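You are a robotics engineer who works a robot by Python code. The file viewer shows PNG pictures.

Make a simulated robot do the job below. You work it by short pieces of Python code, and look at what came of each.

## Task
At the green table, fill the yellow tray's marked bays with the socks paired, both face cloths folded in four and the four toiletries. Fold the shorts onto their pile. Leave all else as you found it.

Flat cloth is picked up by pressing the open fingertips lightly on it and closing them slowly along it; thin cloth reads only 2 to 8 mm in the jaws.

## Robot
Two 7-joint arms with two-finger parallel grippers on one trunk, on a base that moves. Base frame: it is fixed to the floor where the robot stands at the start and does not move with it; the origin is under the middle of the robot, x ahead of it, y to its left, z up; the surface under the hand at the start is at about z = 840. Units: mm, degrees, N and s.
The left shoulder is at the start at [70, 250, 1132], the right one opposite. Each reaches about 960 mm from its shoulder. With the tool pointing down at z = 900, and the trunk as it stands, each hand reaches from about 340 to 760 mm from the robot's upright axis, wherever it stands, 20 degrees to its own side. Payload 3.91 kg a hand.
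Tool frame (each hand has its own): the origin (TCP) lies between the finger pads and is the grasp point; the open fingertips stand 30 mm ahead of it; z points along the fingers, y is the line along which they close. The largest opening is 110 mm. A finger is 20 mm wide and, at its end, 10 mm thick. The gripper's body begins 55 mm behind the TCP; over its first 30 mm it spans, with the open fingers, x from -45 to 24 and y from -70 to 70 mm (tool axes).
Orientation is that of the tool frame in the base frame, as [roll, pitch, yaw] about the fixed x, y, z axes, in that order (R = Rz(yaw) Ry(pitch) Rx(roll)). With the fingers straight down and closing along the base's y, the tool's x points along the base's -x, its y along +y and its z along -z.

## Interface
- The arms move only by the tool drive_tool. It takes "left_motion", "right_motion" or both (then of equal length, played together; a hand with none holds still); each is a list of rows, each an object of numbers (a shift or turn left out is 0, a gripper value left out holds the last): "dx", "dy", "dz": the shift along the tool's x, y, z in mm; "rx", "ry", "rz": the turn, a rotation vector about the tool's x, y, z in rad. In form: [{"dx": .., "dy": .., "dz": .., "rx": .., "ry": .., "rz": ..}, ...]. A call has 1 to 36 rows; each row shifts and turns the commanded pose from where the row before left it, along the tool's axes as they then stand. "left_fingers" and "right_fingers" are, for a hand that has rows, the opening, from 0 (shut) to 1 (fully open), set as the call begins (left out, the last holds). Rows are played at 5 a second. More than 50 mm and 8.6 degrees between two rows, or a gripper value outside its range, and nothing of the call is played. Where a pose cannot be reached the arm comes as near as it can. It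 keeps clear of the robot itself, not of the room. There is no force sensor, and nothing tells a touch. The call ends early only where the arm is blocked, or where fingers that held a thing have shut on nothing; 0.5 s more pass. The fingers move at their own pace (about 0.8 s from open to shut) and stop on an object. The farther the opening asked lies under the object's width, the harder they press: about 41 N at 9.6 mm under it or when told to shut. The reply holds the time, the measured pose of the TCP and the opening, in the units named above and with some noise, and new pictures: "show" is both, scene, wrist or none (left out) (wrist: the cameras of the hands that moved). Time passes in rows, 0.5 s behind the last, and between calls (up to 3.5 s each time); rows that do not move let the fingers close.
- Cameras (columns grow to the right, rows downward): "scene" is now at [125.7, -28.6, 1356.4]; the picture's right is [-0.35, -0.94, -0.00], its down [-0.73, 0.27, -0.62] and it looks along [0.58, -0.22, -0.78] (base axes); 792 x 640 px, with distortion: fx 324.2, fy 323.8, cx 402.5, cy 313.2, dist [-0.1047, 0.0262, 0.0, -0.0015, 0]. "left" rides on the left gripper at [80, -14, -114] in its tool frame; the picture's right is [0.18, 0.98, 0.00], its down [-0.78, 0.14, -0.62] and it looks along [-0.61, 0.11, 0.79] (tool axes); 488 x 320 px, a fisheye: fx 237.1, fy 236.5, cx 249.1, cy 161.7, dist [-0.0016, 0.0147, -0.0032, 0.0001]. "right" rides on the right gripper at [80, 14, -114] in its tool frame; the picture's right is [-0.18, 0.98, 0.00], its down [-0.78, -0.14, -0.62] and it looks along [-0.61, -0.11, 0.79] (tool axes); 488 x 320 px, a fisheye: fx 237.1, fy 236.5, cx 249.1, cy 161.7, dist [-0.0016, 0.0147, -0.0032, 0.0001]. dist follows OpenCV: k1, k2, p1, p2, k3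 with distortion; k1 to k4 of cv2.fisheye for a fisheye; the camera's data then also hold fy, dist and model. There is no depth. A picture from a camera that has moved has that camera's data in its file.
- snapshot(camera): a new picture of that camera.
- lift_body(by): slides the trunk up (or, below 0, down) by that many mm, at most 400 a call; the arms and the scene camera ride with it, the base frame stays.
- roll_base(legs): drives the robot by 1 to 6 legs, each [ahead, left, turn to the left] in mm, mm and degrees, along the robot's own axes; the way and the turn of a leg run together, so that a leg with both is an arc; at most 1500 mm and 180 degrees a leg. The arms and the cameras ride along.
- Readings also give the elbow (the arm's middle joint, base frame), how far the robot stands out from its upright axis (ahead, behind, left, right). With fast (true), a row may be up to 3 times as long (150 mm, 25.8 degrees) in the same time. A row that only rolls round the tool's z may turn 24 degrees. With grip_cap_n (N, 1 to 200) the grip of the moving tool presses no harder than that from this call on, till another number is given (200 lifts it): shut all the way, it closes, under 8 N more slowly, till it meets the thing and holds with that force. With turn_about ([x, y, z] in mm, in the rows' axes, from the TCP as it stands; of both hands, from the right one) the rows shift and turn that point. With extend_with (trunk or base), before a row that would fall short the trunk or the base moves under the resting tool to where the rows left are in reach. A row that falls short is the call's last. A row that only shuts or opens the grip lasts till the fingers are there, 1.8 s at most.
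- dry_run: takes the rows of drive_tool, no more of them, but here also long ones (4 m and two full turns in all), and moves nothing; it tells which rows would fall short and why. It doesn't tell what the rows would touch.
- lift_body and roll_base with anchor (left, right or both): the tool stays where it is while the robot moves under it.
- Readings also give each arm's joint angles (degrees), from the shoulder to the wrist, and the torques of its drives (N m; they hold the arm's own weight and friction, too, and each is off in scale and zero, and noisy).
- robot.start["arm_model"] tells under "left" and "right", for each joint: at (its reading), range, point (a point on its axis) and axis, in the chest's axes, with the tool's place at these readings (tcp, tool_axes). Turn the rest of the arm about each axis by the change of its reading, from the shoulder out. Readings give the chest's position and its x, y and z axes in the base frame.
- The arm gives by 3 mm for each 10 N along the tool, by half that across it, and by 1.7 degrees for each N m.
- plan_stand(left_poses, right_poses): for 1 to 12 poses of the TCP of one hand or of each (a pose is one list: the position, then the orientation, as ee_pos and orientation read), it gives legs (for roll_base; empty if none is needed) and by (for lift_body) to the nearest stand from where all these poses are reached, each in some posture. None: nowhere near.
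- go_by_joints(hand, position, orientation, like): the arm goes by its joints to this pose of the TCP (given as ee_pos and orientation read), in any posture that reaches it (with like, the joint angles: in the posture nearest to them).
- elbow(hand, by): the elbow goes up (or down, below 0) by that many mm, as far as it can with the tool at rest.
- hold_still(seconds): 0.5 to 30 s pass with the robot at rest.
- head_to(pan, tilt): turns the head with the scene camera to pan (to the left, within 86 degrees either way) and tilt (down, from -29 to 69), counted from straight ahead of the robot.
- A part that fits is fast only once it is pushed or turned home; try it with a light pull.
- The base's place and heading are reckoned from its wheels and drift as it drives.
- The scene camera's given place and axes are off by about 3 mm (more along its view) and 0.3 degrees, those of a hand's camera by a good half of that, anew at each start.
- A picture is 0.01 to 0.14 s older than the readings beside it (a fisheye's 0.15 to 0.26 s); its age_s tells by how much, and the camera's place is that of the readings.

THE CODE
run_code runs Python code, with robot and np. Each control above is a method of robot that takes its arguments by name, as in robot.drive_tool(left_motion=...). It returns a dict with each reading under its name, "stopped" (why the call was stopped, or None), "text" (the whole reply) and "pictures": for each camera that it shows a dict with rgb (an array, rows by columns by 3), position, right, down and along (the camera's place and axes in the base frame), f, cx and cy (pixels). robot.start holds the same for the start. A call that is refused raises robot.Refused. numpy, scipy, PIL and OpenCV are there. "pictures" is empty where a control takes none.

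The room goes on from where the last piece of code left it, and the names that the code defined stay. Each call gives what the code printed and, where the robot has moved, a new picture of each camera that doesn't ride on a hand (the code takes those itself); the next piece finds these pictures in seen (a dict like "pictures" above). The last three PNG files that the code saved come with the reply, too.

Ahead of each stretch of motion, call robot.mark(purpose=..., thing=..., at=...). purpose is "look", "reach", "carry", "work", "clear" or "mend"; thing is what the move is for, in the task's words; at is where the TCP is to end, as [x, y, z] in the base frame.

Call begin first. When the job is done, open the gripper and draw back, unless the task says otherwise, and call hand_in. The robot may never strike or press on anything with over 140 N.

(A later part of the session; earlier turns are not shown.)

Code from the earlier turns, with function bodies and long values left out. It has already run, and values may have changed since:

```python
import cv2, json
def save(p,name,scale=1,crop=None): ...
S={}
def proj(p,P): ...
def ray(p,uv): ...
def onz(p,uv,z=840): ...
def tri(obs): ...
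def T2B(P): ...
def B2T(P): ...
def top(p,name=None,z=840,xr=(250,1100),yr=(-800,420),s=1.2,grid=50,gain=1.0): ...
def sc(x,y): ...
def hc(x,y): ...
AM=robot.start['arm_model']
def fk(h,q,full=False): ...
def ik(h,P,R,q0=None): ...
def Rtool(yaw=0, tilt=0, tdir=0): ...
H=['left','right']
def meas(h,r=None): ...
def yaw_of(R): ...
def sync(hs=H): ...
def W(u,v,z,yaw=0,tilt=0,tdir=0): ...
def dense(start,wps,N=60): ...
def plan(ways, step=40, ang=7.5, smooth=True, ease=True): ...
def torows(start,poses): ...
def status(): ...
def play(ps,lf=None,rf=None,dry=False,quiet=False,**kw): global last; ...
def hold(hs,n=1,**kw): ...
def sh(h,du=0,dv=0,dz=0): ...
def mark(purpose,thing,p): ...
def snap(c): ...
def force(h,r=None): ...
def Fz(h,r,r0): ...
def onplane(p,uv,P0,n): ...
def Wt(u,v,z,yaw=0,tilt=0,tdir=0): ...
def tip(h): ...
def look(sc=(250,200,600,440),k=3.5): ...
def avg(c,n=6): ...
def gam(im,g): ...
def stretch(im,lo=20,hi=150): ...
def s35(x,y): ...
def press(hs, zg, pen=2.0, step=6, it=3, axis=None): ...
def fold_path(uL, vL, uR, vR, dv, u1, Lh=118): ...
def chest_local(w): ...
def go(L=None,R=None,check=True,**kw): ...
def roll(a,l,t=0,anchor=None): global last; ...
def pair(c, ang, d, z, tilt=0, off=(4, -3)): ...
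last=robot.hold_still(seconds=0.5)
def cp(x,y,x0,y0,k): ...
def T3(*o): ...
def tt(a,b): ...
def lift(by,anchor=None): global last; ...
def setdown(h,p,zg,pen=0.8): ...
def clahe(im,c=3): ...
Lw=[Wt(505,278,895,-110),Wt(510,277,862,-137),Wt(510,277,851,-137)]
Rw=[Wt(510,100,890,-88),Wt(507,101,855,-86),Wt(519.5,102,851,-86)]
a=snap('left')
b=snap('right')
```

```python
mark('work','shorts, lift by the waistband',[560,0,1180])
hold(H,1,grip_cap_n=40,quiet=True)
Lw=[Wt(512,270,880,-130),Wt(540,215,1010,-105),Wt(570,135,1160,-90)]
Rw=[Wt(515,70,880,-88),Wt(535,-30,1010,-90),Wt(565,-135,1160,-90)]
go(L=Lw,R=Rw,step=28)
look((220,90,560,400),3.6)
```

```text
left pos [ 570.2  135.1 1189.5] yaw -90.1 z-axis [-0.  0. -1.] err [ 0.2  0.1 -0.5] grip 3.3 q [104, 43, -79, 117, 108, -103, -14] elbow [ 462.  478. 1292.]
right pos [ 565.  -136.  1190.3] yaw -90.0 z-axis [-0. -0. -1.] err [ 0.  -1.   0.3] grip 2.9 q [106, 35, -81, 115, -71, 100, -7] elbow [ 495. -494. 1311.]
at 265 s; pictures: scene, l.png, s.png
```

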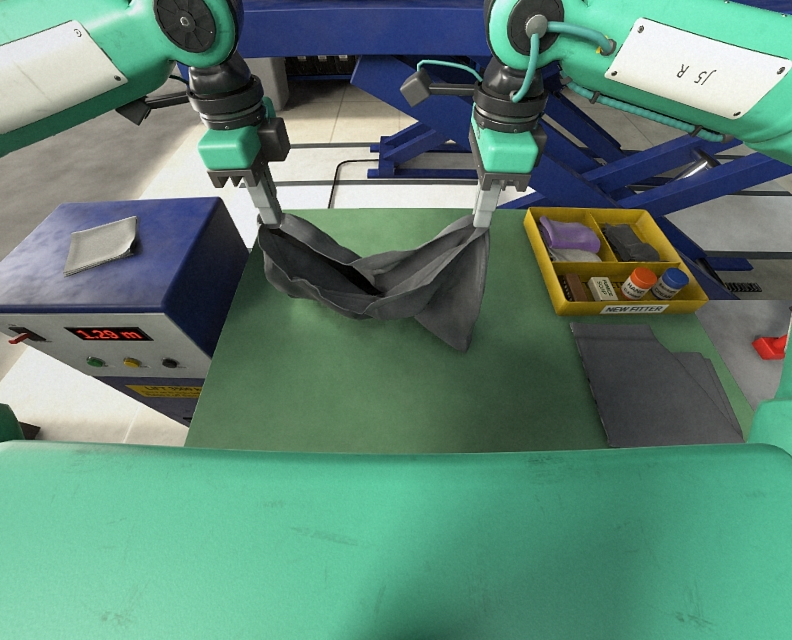

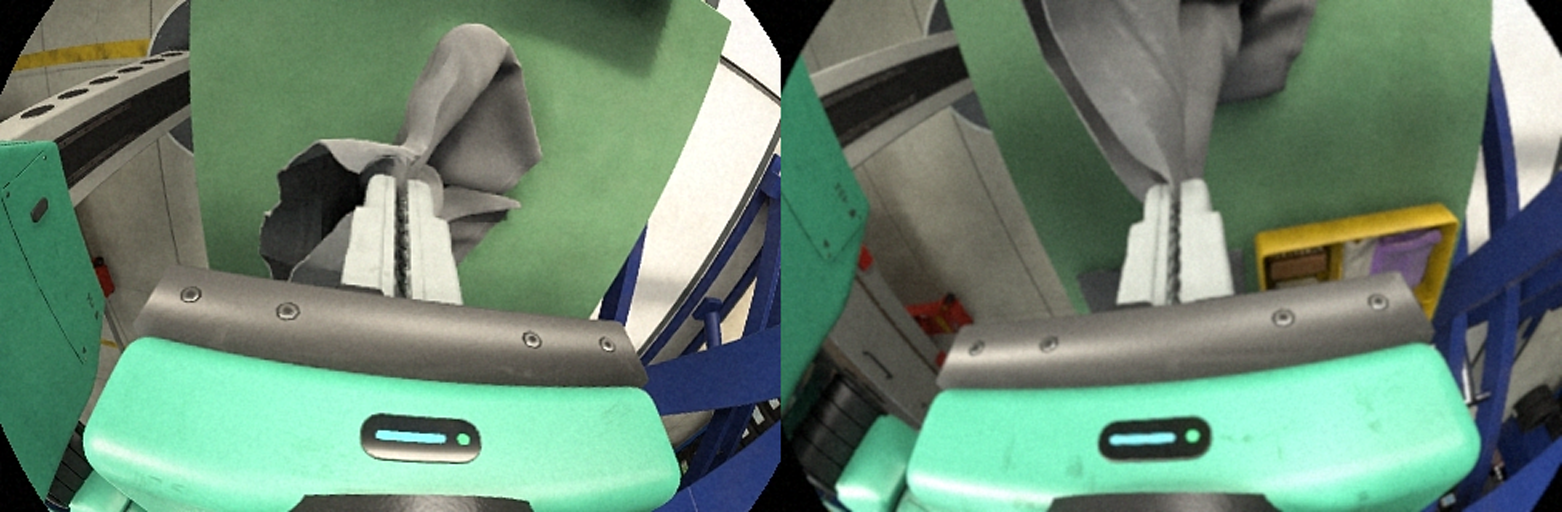

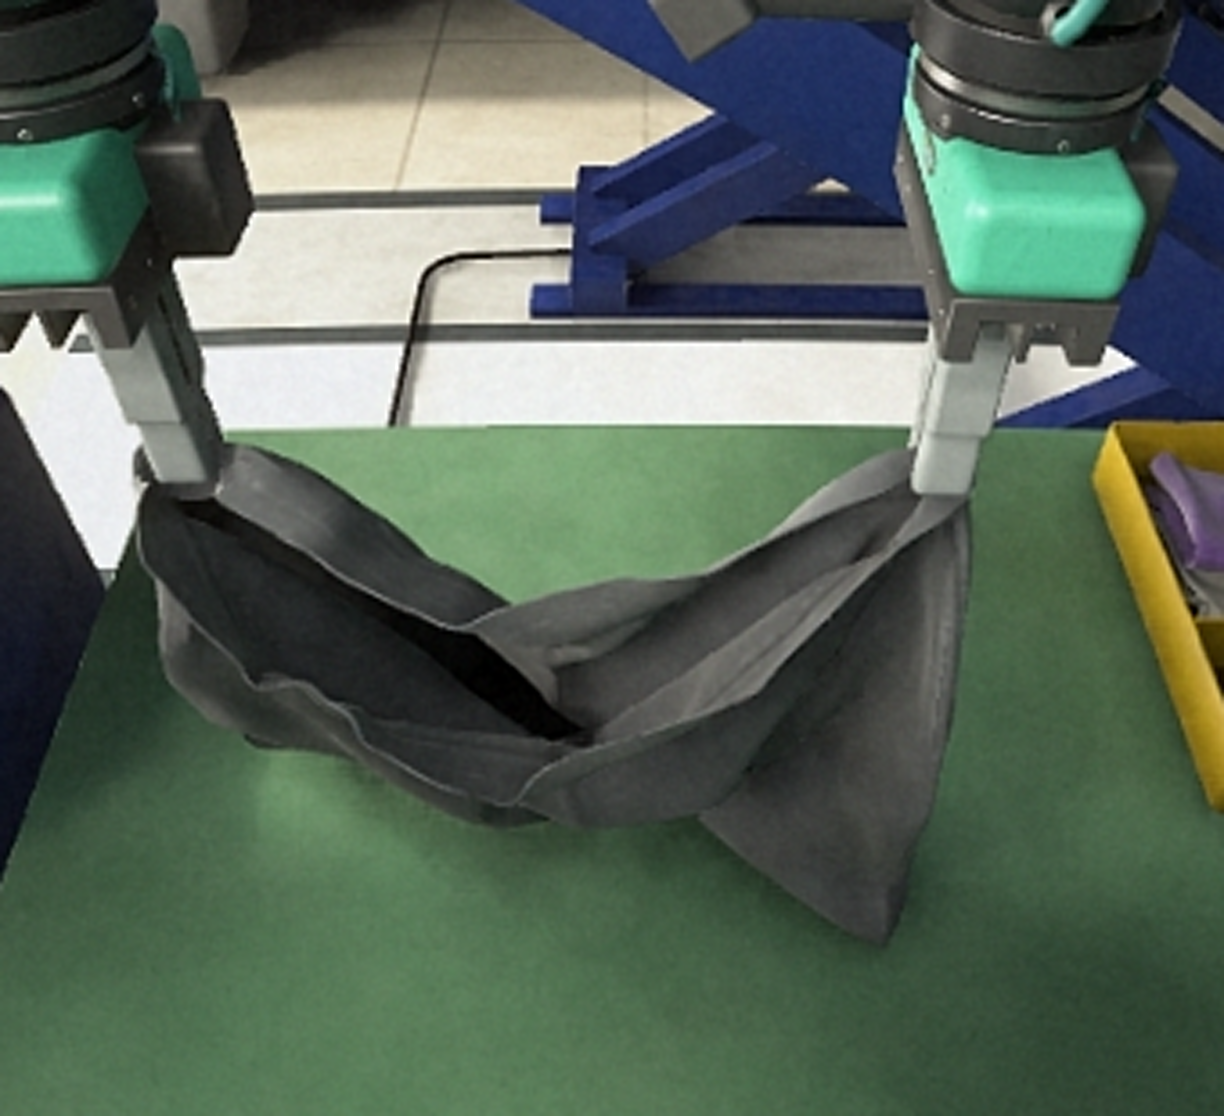

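```python
mark('work','shorts, hang by the waistband',[560,0,1370])
r0=last
go(L=[Wt(566,165,1190,-90)],R=[Wt(562,-163,1190,-90)],step=20)
print([Fz(h,last,r0).round(1) for h in H])
lift(150)
look((200,90,580,440),3.2)
```

```text
left pos [ 565.9  162.9 1220. ] yaw -90.2 z-axis [-0.   -0.01 -1.  ] err [-0.1 -2.1  0. ] grip 3.4 q [109, 47, -81, 116, 112, -104, -18] elbow [ 436.  498. 1314.]
right pos [ 561.6 -162.9 1220.8] yaw -89.9 z-axis [-0.    0.01 -1.  ] err [-0.4  0.1  0.8] grip 2.9 q [108, 38, -79, 115, -68, 103, -10] elbow [ 478. -514. 1320.]
[array([-2.5, -4.9,  1.4]), array([-1.7,  4.3,  1.8])]
chest z 1366.1 None
at 268 s; pictures: scene, l.png, s.png
```

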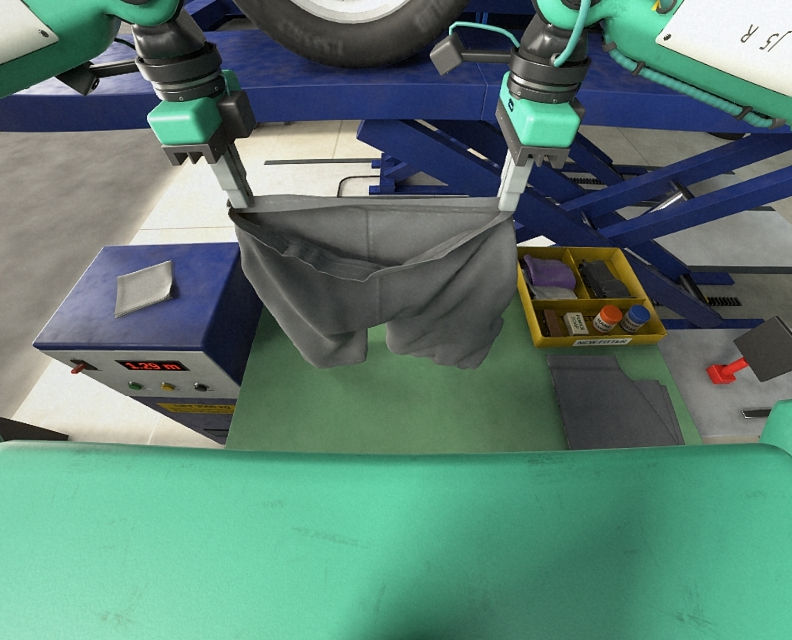

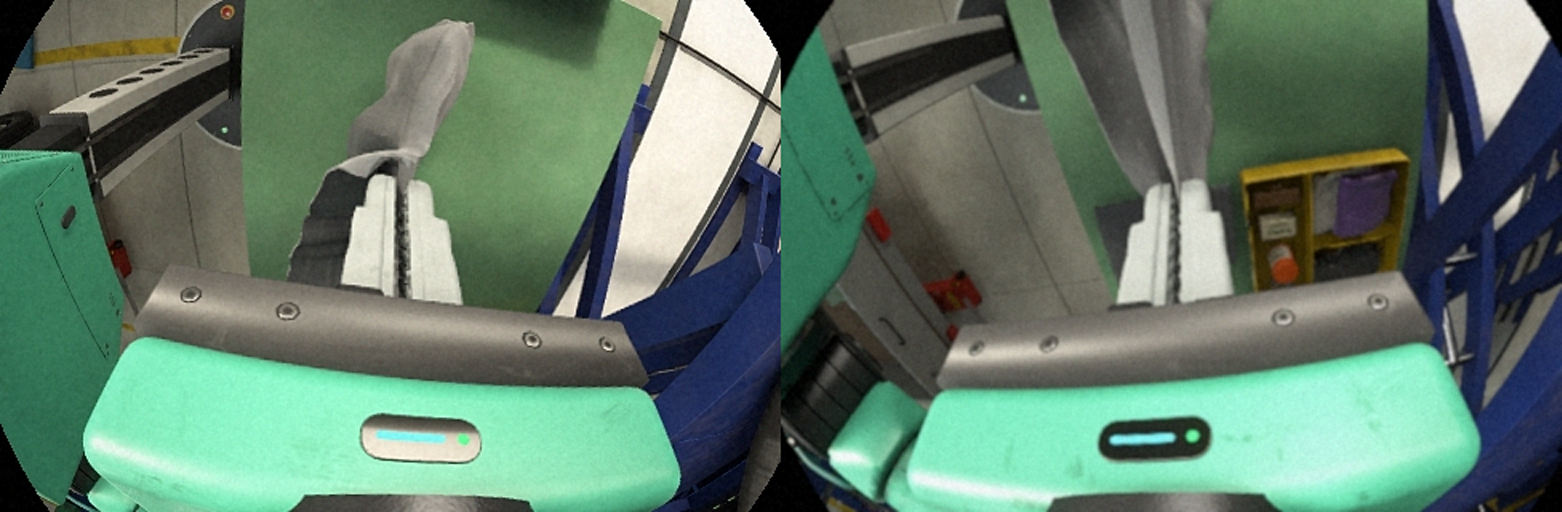

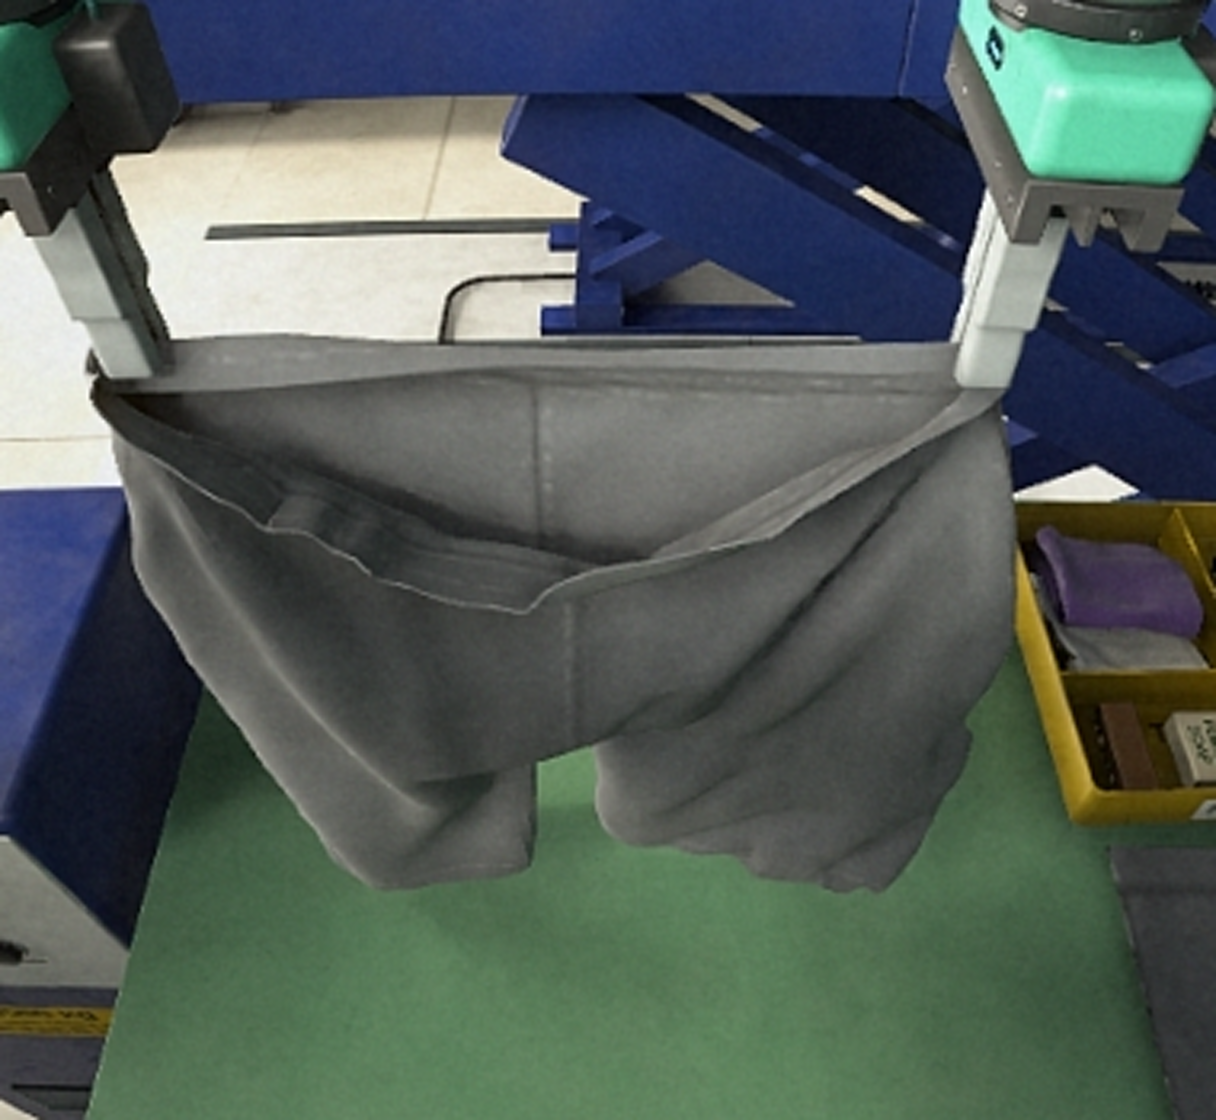

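```python
import inspect
print(status())
```

```text
left pos [ 566.8  163.2 1369.6] yaw -90.2 z-axis [-0.   -0.01 -1.  ] err [0. 0. 0.] grip 3.3 q [109, 47, -82, 116, 112, -104, -18] elbow [ 434.  499. 1464.]
right pos [ 562.4 -162.4 1370.1] yaw -89.9 z-axis [-0.    0.01 -1.  ] err [0. 0. 0.] grip 2.9 q [108, 38, -80, 115, -68, 103, -10] elbow [ 477. -515. 1470.]
None
at 268 s; pictures: none, as the robot has not moved
```

```python
S['scene']=avg('scene',4); save(S['scene'],'s.png',1.6)
for c in H: S[c]=snap(c)
save(np.hstack([S['left']['rgb'],S['right']['rgb']]),'l.png',1.6)
save(robot.start['pictures']['scene'],'s0.png',1.6)
print(last['text'])
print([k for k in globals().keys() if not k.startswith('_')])
```

```text
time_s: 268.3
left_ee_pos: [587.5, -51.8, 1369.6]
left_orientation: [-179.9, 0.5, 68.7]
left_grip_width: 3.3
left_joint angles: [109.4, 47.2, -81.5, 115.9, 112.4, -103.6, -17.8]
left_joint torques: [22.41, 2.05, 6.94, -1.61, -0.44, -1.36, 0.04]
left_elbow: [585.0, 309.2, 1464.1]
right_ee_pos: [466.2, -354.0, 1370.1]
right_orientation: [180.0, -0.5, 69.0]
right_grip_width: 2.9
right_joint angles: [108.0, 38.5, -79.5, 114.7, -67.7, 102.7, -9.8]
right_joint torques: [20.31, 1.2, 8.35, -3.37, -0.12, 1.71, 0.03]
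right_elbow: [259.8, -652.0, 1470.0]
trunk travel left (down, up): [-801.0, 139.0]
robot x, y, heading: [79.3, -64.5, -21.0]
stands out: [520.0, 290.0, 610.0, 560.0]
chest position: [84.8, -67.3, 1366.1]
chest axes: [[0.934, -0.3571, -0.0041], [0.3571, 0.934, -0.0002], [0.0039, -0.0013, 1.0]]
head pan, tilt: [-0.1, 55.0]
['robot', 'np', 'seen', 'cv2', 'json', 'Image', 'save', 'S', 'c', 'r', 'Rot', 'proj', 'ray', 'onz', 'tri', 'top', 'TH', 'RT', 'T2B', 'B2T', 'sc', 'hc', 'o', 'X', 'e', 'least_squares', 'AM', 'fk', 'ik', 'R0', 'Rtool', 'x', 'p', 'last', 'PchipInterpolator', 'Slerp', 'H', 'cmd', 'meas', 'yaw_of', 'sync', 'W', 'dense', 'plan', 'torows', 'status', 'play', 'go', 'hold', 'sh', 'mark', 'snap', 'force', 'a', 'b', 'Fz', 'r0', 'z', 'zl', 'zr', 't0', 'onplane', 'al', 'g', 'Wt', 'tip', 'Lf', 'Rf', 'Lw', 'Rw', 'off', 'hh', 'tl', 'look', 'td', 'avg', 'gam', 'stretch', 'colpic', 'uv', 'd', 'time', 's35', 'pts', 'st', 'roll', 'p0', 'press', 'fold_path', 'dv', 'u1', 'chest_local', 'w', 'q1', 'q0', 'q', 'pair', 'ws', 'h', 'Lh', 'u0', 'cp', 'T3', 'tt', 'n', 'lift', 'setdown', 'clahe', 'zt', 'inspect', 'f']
at 272 s; pictures: s.png, l.png, s0.png
```

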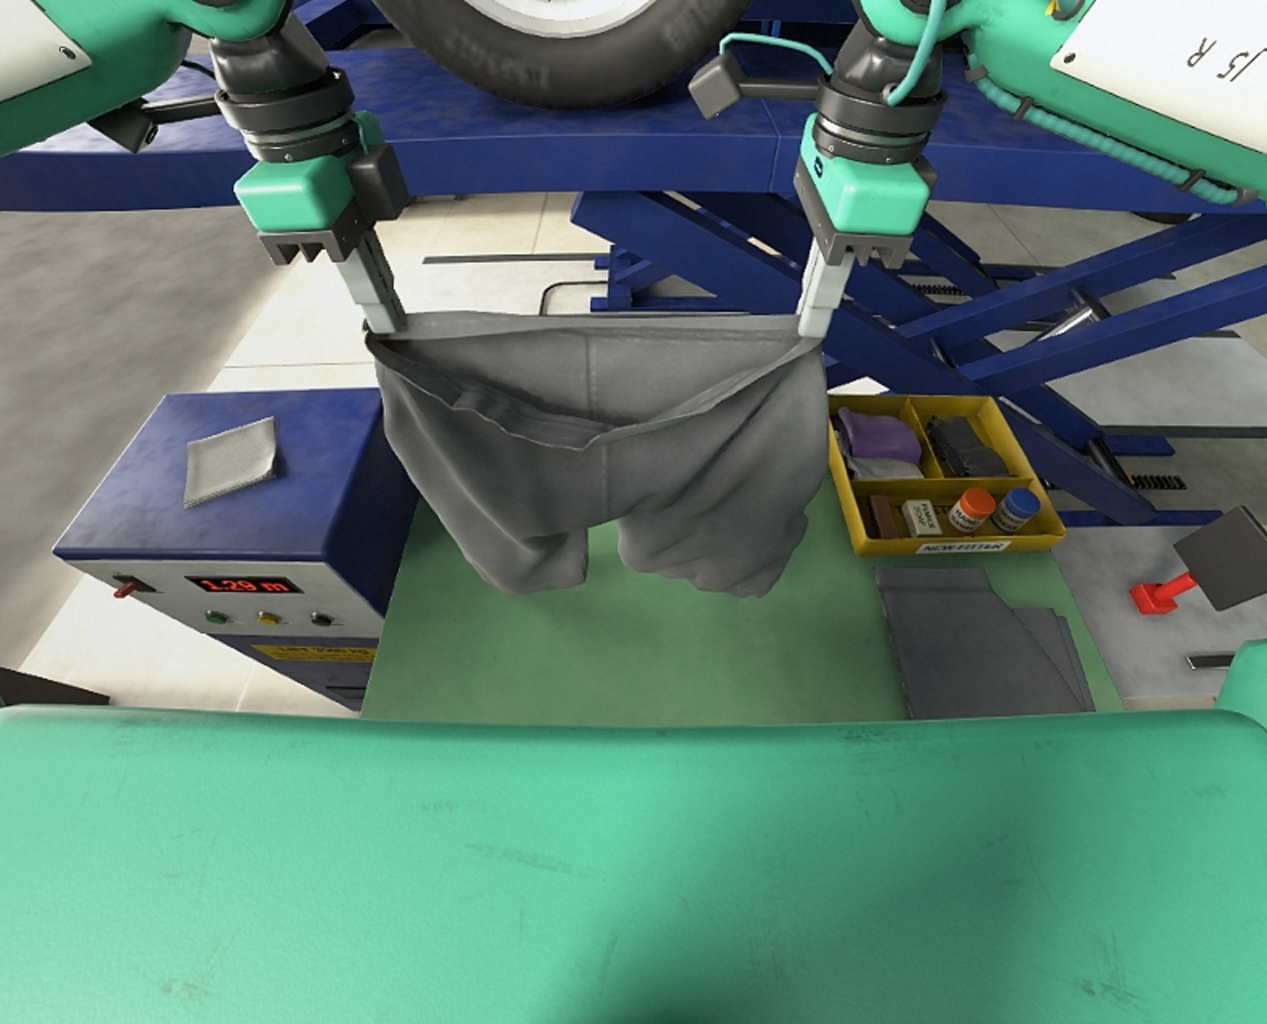

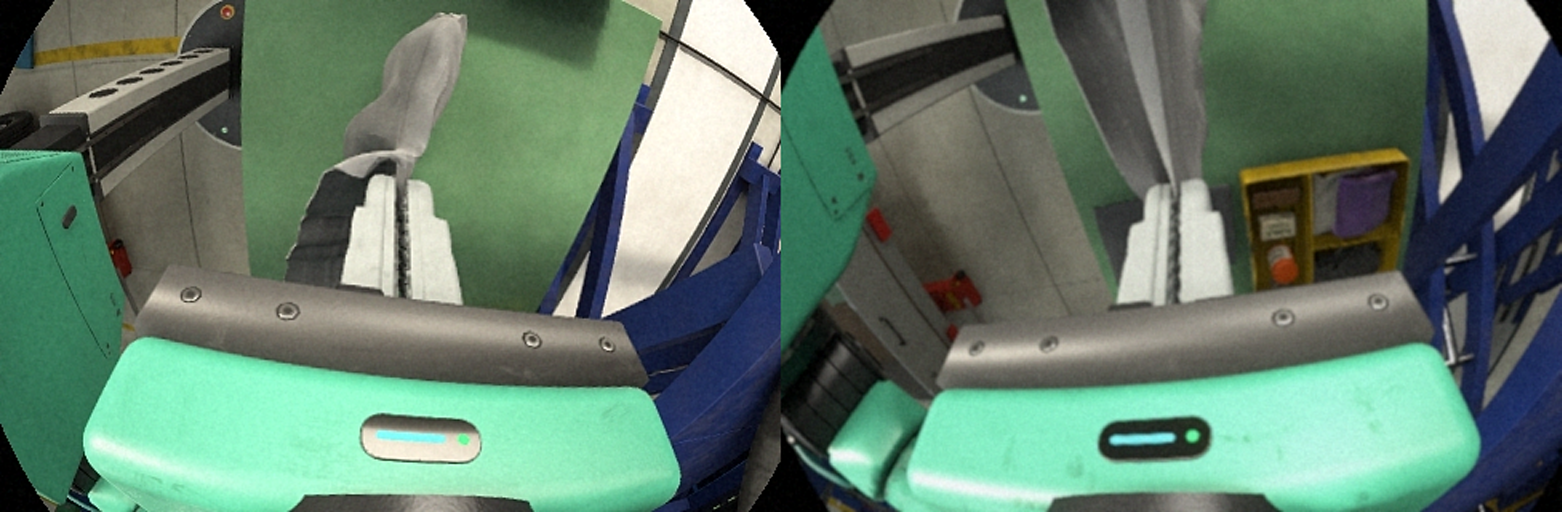

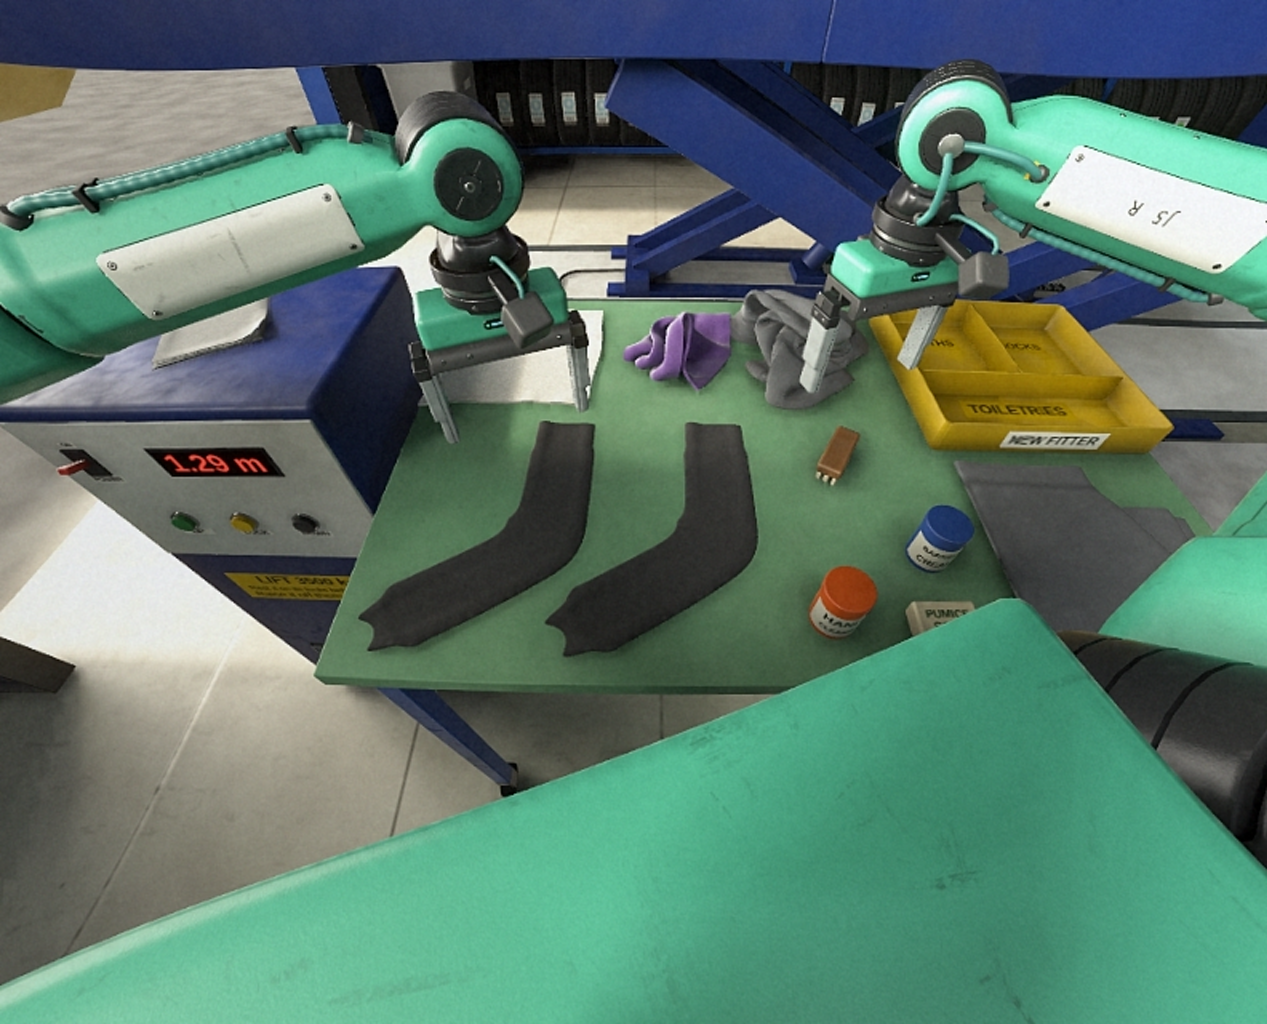

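```python
S['scene']=avg('scene',8)
save(gam(S['scene']['rgb'],1.4) if False else S['scene'],'s.png',4.5,(260,260,540,410))
top(S['scene'],'t.png',z=845,xr=(330,680),yr=(-760,-360),s=2.5,gain=1.6)
S['left']=avg('left',4);S['right']=avg('right',4)
save(np.hstack([S['left']['rgb'][0:200,150:350],S['right']['rgb'][0:200,130:330]]),'l.png',3.8)
for h in H: print([j['range'] for j in robot.start['arm_model'][h]['joints']] if 'joints' in robot.start['arm_model'][h] else robot.start['arm_model'][h].keys())
```

```text
dict_keys(['at', 'range', 'point', 'axis', 'slides', 'tcp', 'tool_axes'])
dict_keys(['at', 'range', 'point', 'axis', 'slides', 'tcp', 'tool_axes'])
at 272 s; pictures: s.png, t.png, l.png
```

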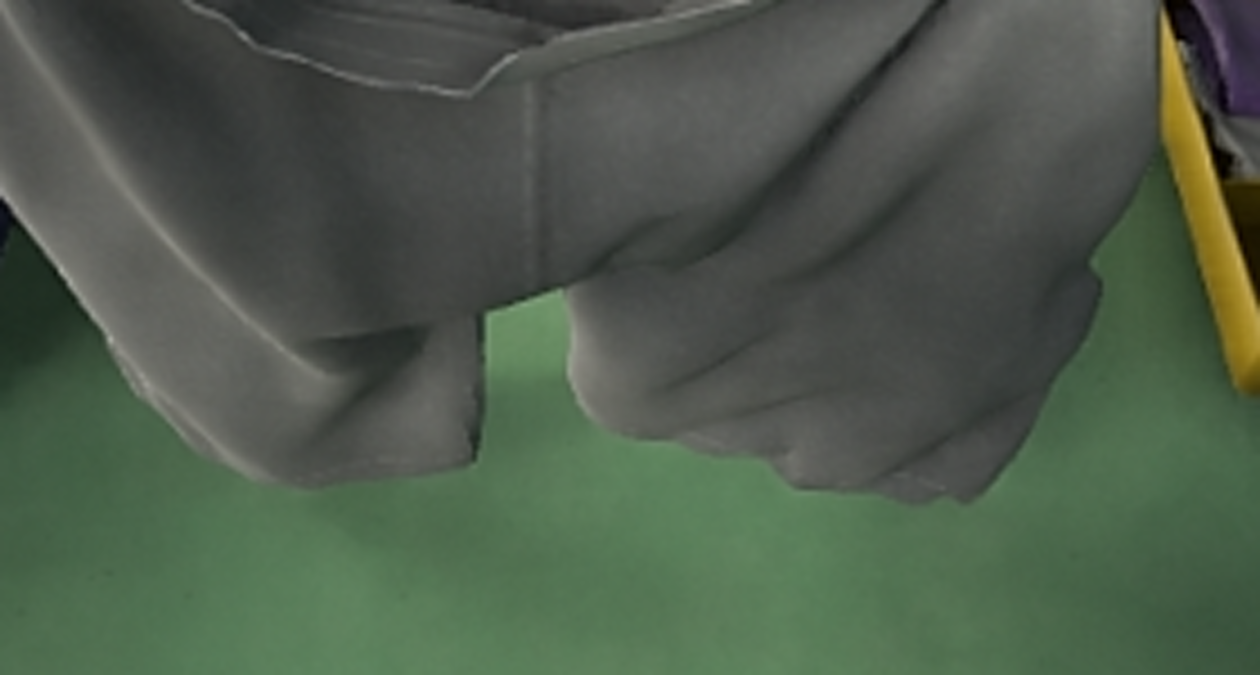

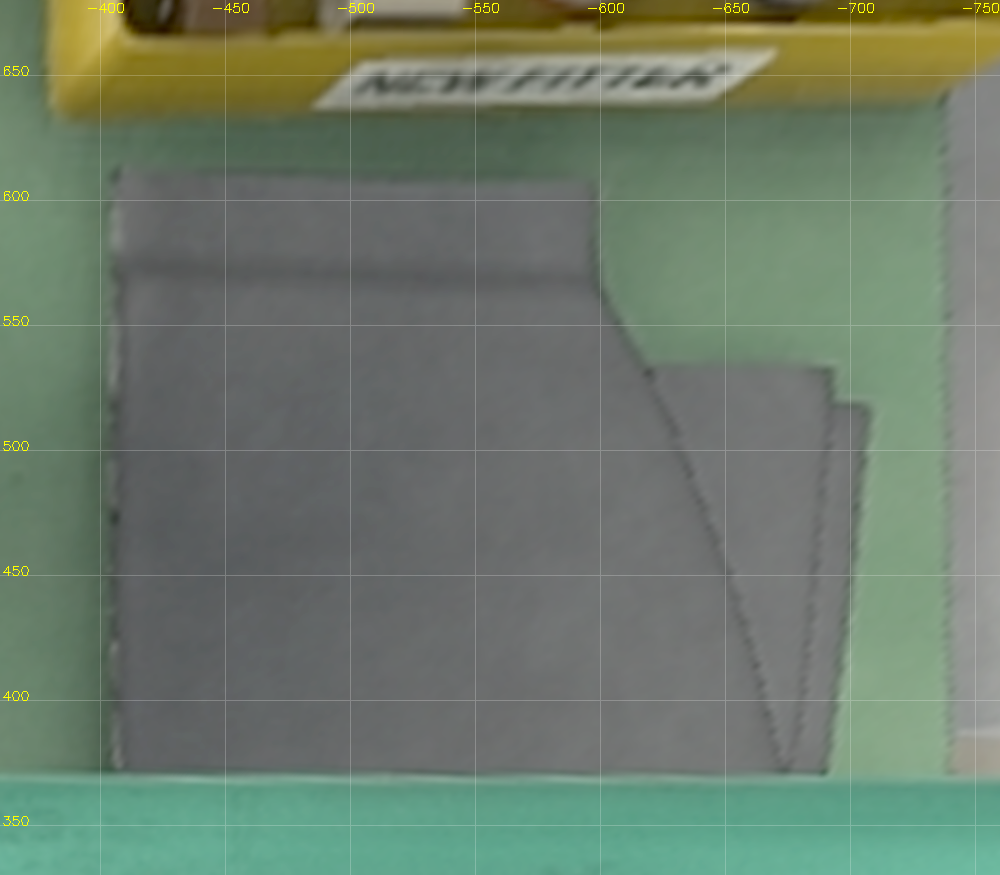

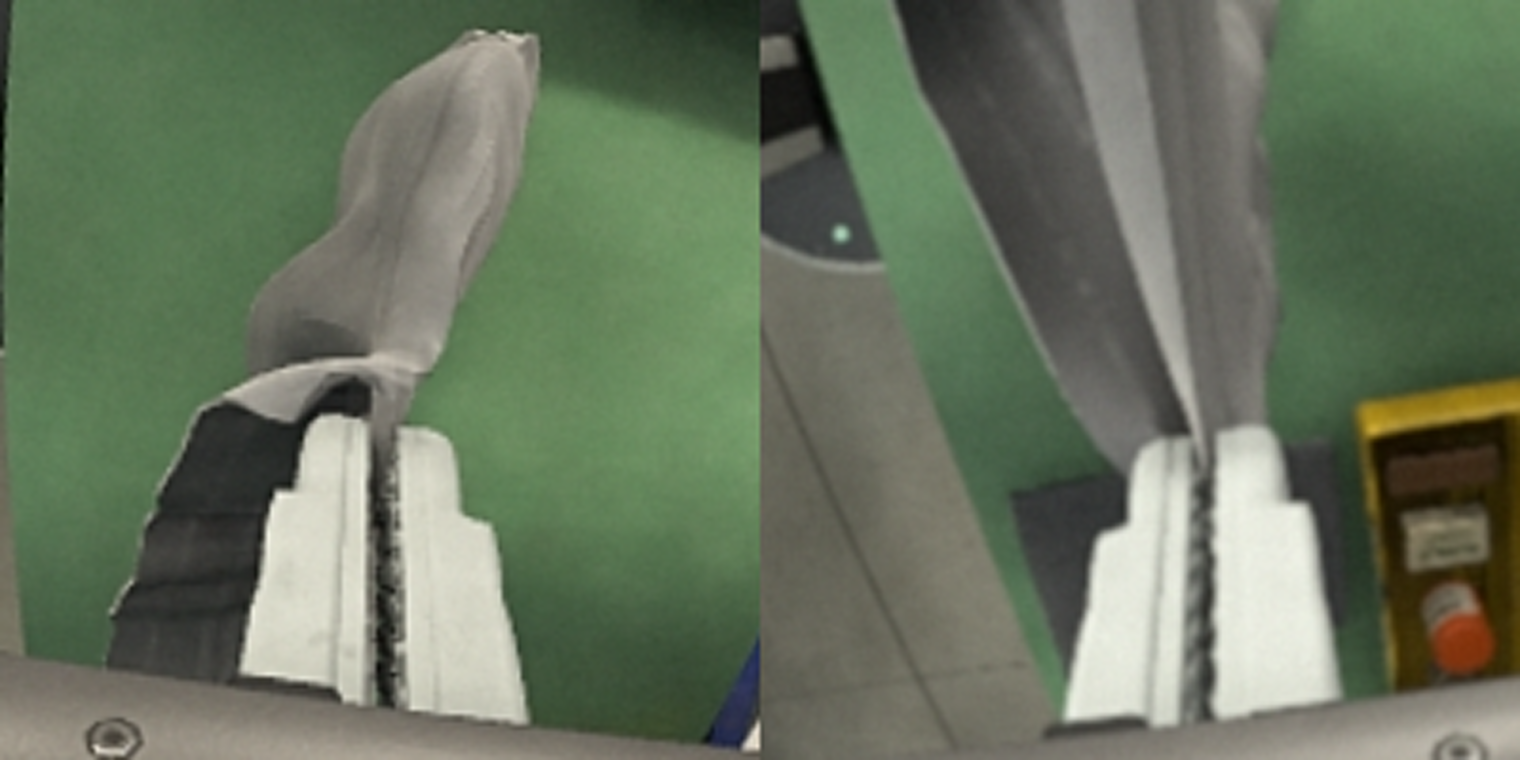

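```python
for h in H: print(np.array(AM[h]['range']).tolist())
def ways(lst):
    L=[];R=[]
    for (u,v,z,t) in lst:
        l,r=pair((u,v),-90,326,z,-t); L.append(l);R.append(r)
    return L,R
l,r=pair((400,0),-90,326,1300,-20); print(l[1][:,2])
L,R=ways([(460,-18,1352,8),(360,-30,1352,15)]); go(L,R,dry=True)
L,R=ways([(460,-18,1352,8),(360,-30,1352,15),(440,-30,1290,18),(560,-30,1185,22),(660,-30,1085,25)]); go(L,R,dry=True)
```

```text
[[-66.0, 170.0], [-23.0, 147.0], [-147.0, 147.0], [2.0, 144.0], [-164.0, 164.0], [-115.0, 115.0], [-172.0, 172.0]]
[[-66.0, 170.0], [-23.0, 147.0], [-147.0, 147.0], [2.0, 144.0], [-164.0, 164.0], [-115.0, 115.0], [-172.0, 172.0]]
[-0.34202014  0.         -0.93969262]
7 rows: every row is in reach
17 rows: every row is in reach
at 272 s; pictures: scene
```

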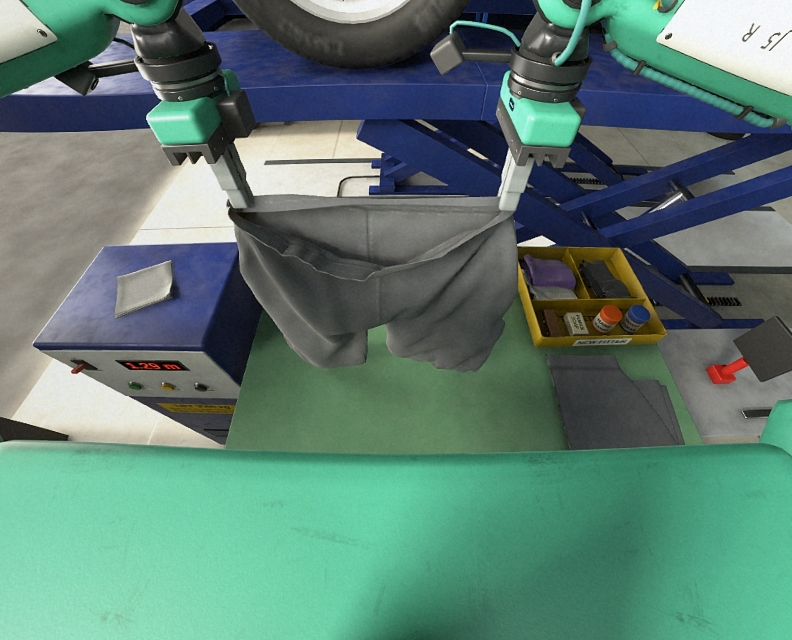

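```python
mark('work','shorts: lay them flat for folding',(645,-30,1115))
L,R=ways([(460,-18,1358,8),(355,-30,1358,14)]); go(L,R,step=35,quiet=True)
hold(H,2,quiet=True)
L,R=ways([(425,-30,1305,17),(540,-30,1190,21),(645,-30,1085,24)]); go(L,R,step=32)
look((220,220,580,460),3.5)
```

```text
Traceback (most recent call last):
  File "code89", line 1, in <module>
    mark('work','shorts: lay them flat for folding',(645,-30,1115))
    ~~~~^^^^^^^^^^^^^^^^^^^^^^^^^^^^^^^^^^^^^^^^^^^^^^^^^^^^^^^^^^^
  File "code7", line 73, in mark
    def mark(purpose,thing,p): robot.mark(purpose=purpose,thing=thing,at=[float(x) for x in T2B(p[0] if isinstance(p,tuple) else p)])
                                                                                            ~~~^^^^^^^^^^^^^^^^^^^^^^^^^^^^^^^^^^^^
  File "code3", line 4, in T2B
    def T2B(P): return np.asarray(P,float)@RT.T
                       ~~~~~~~~~~~~~~~~~~~^~~~~
ValueError: matmul: Input operand 0 does not have enough dimensions (has 0, gufunc core with signature (n?,k),(k,m?)->(n?,m?) requires 1)
at 272 s; pictures: none, as the robot has not moved
```

```python
mark('work','shorts: lay them flat for folding',[645,-30,1115])
L,R=ways([(460,-18,1358,8),(355,-30,1358,14)]); go(L,R,step=35,quiet=True)
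hold(H,2,quiet=True)
L,R=ways([(425,-30,1305,17),(540,-30,1190,21),(645,-30,1085,24)]); go(L,R,step=32)
look((220,220,580,460),3.5)
```

```text
left pos [ 660.   134.  1113.2] yaw -89.8 z-axis [-0.41  0.   -0.91] err [0.8 2.5 0.8] grip 3.3 q [86, 34, -96, 90, 106, -96, -34] elbow [ 509.  426. 1340.]
right pos [ 654.9 -193.5 1113.7] yaw -90.4 z-axis [-0.41  0.   -0.91] err [-0.3 -2.   1.3] grip 2.8 q [87, 34, -96, 91, -73, 95, -33] elbow [ 510. -490. 1342.]
at 278 s; pictures: scene, l.png, s.png
```

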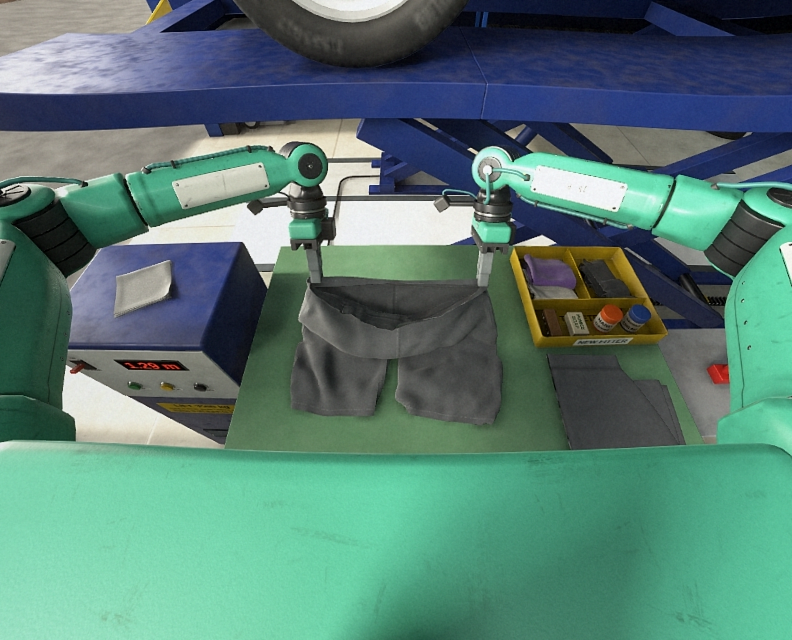

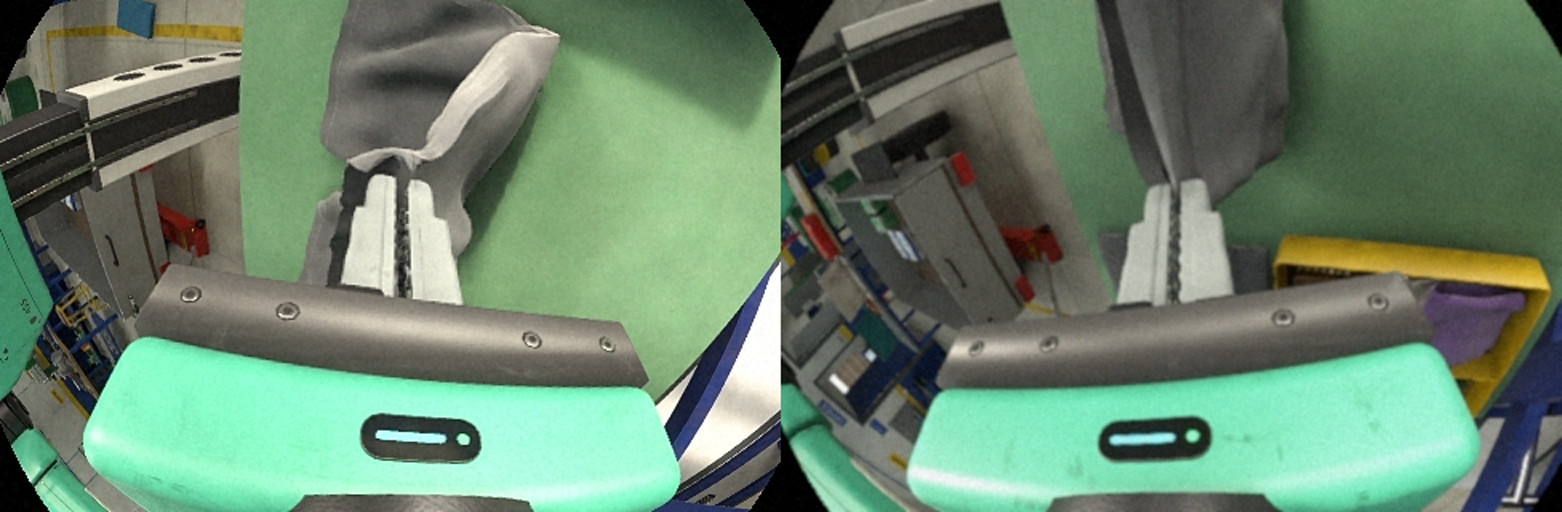

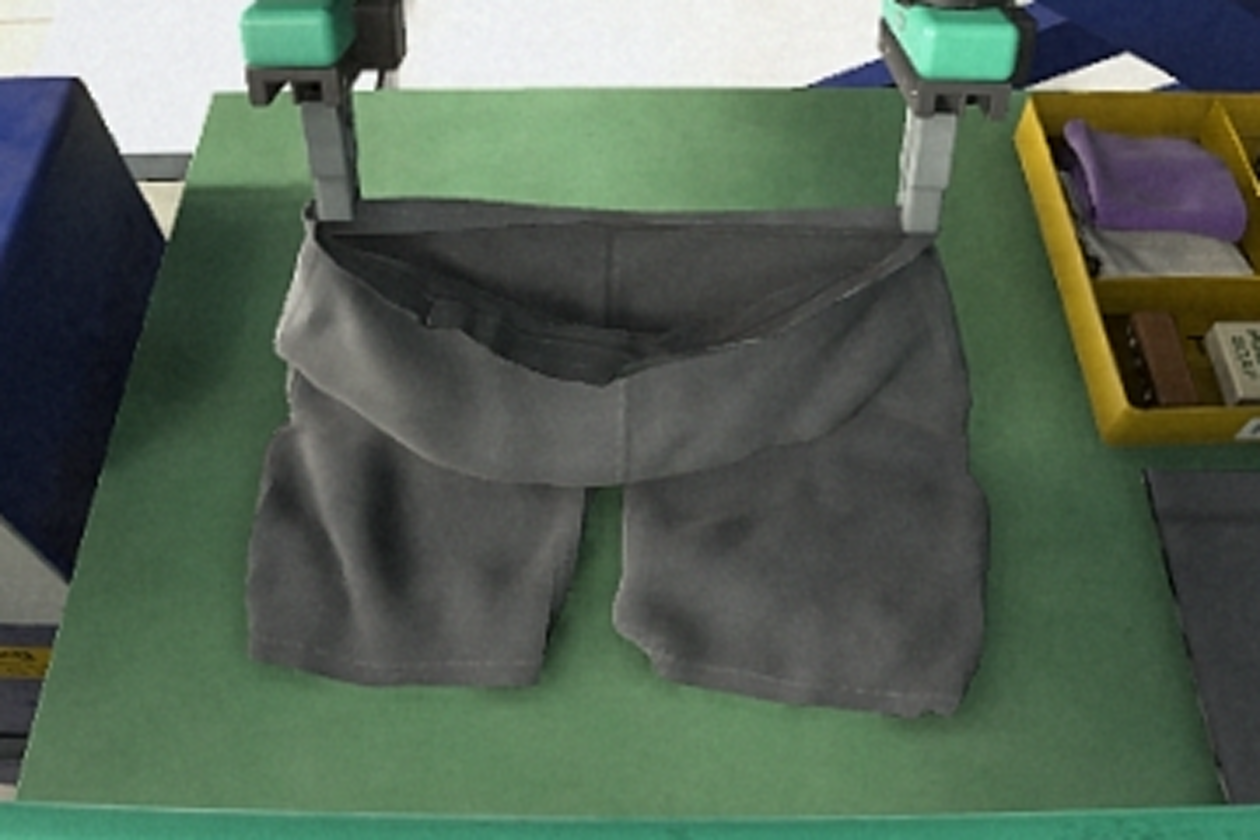

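```python
S['scene']=avg('scene',6)
top(S['scene'],'t.png',z=843,xr=(330,950),yr=(-400,380),s=1.6,gain=1.3)
```

```text
at 279 s; pictures: t.png
```

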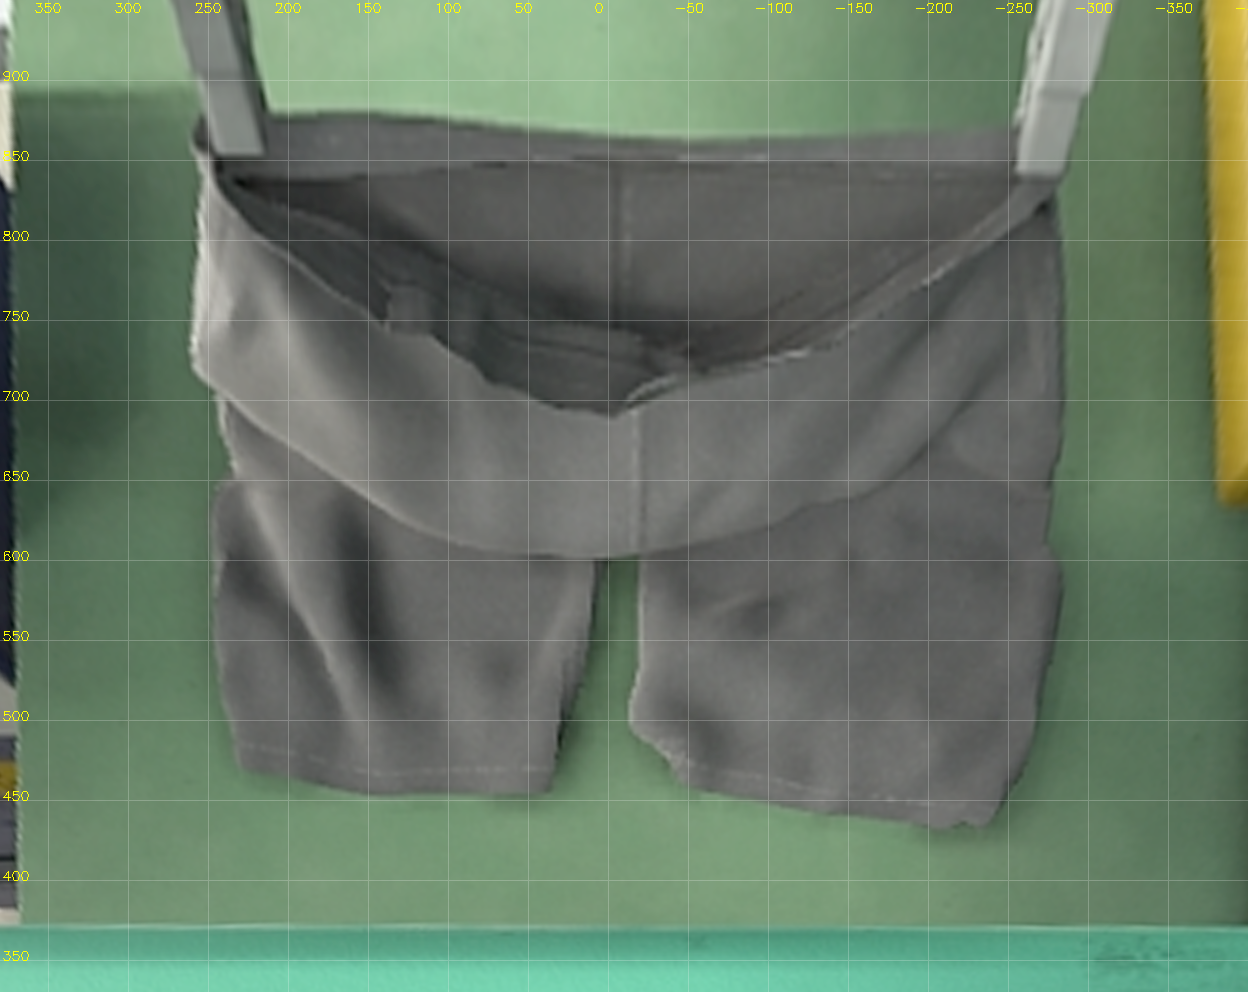

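```python
ims=[]
for c in H:
    p=S[c]=avg(c,4); im=cv2.resize(gam(p,1.3)['rgb'] if False else p['rgb'],None,fx=3,fy=3,interpolation=cv2.INTER_CUBIC)
    for du,col in [(-100,(255,0,0)),(0,(255,255,0)),(100,(0,255,255))]:
        P=np.array([[97+du,-32,z] for z in range(100,1301,100)])
        for q in proj(p,T2B(P))*3+1: cv2.circle(im,(int(q[0]),int(q[1])),3,col,-1)
    ims.append(im[:720,:760])
save(np.hstack(ims),'l.png',1)
```

```text
at 279 s; pictures: l.png
```

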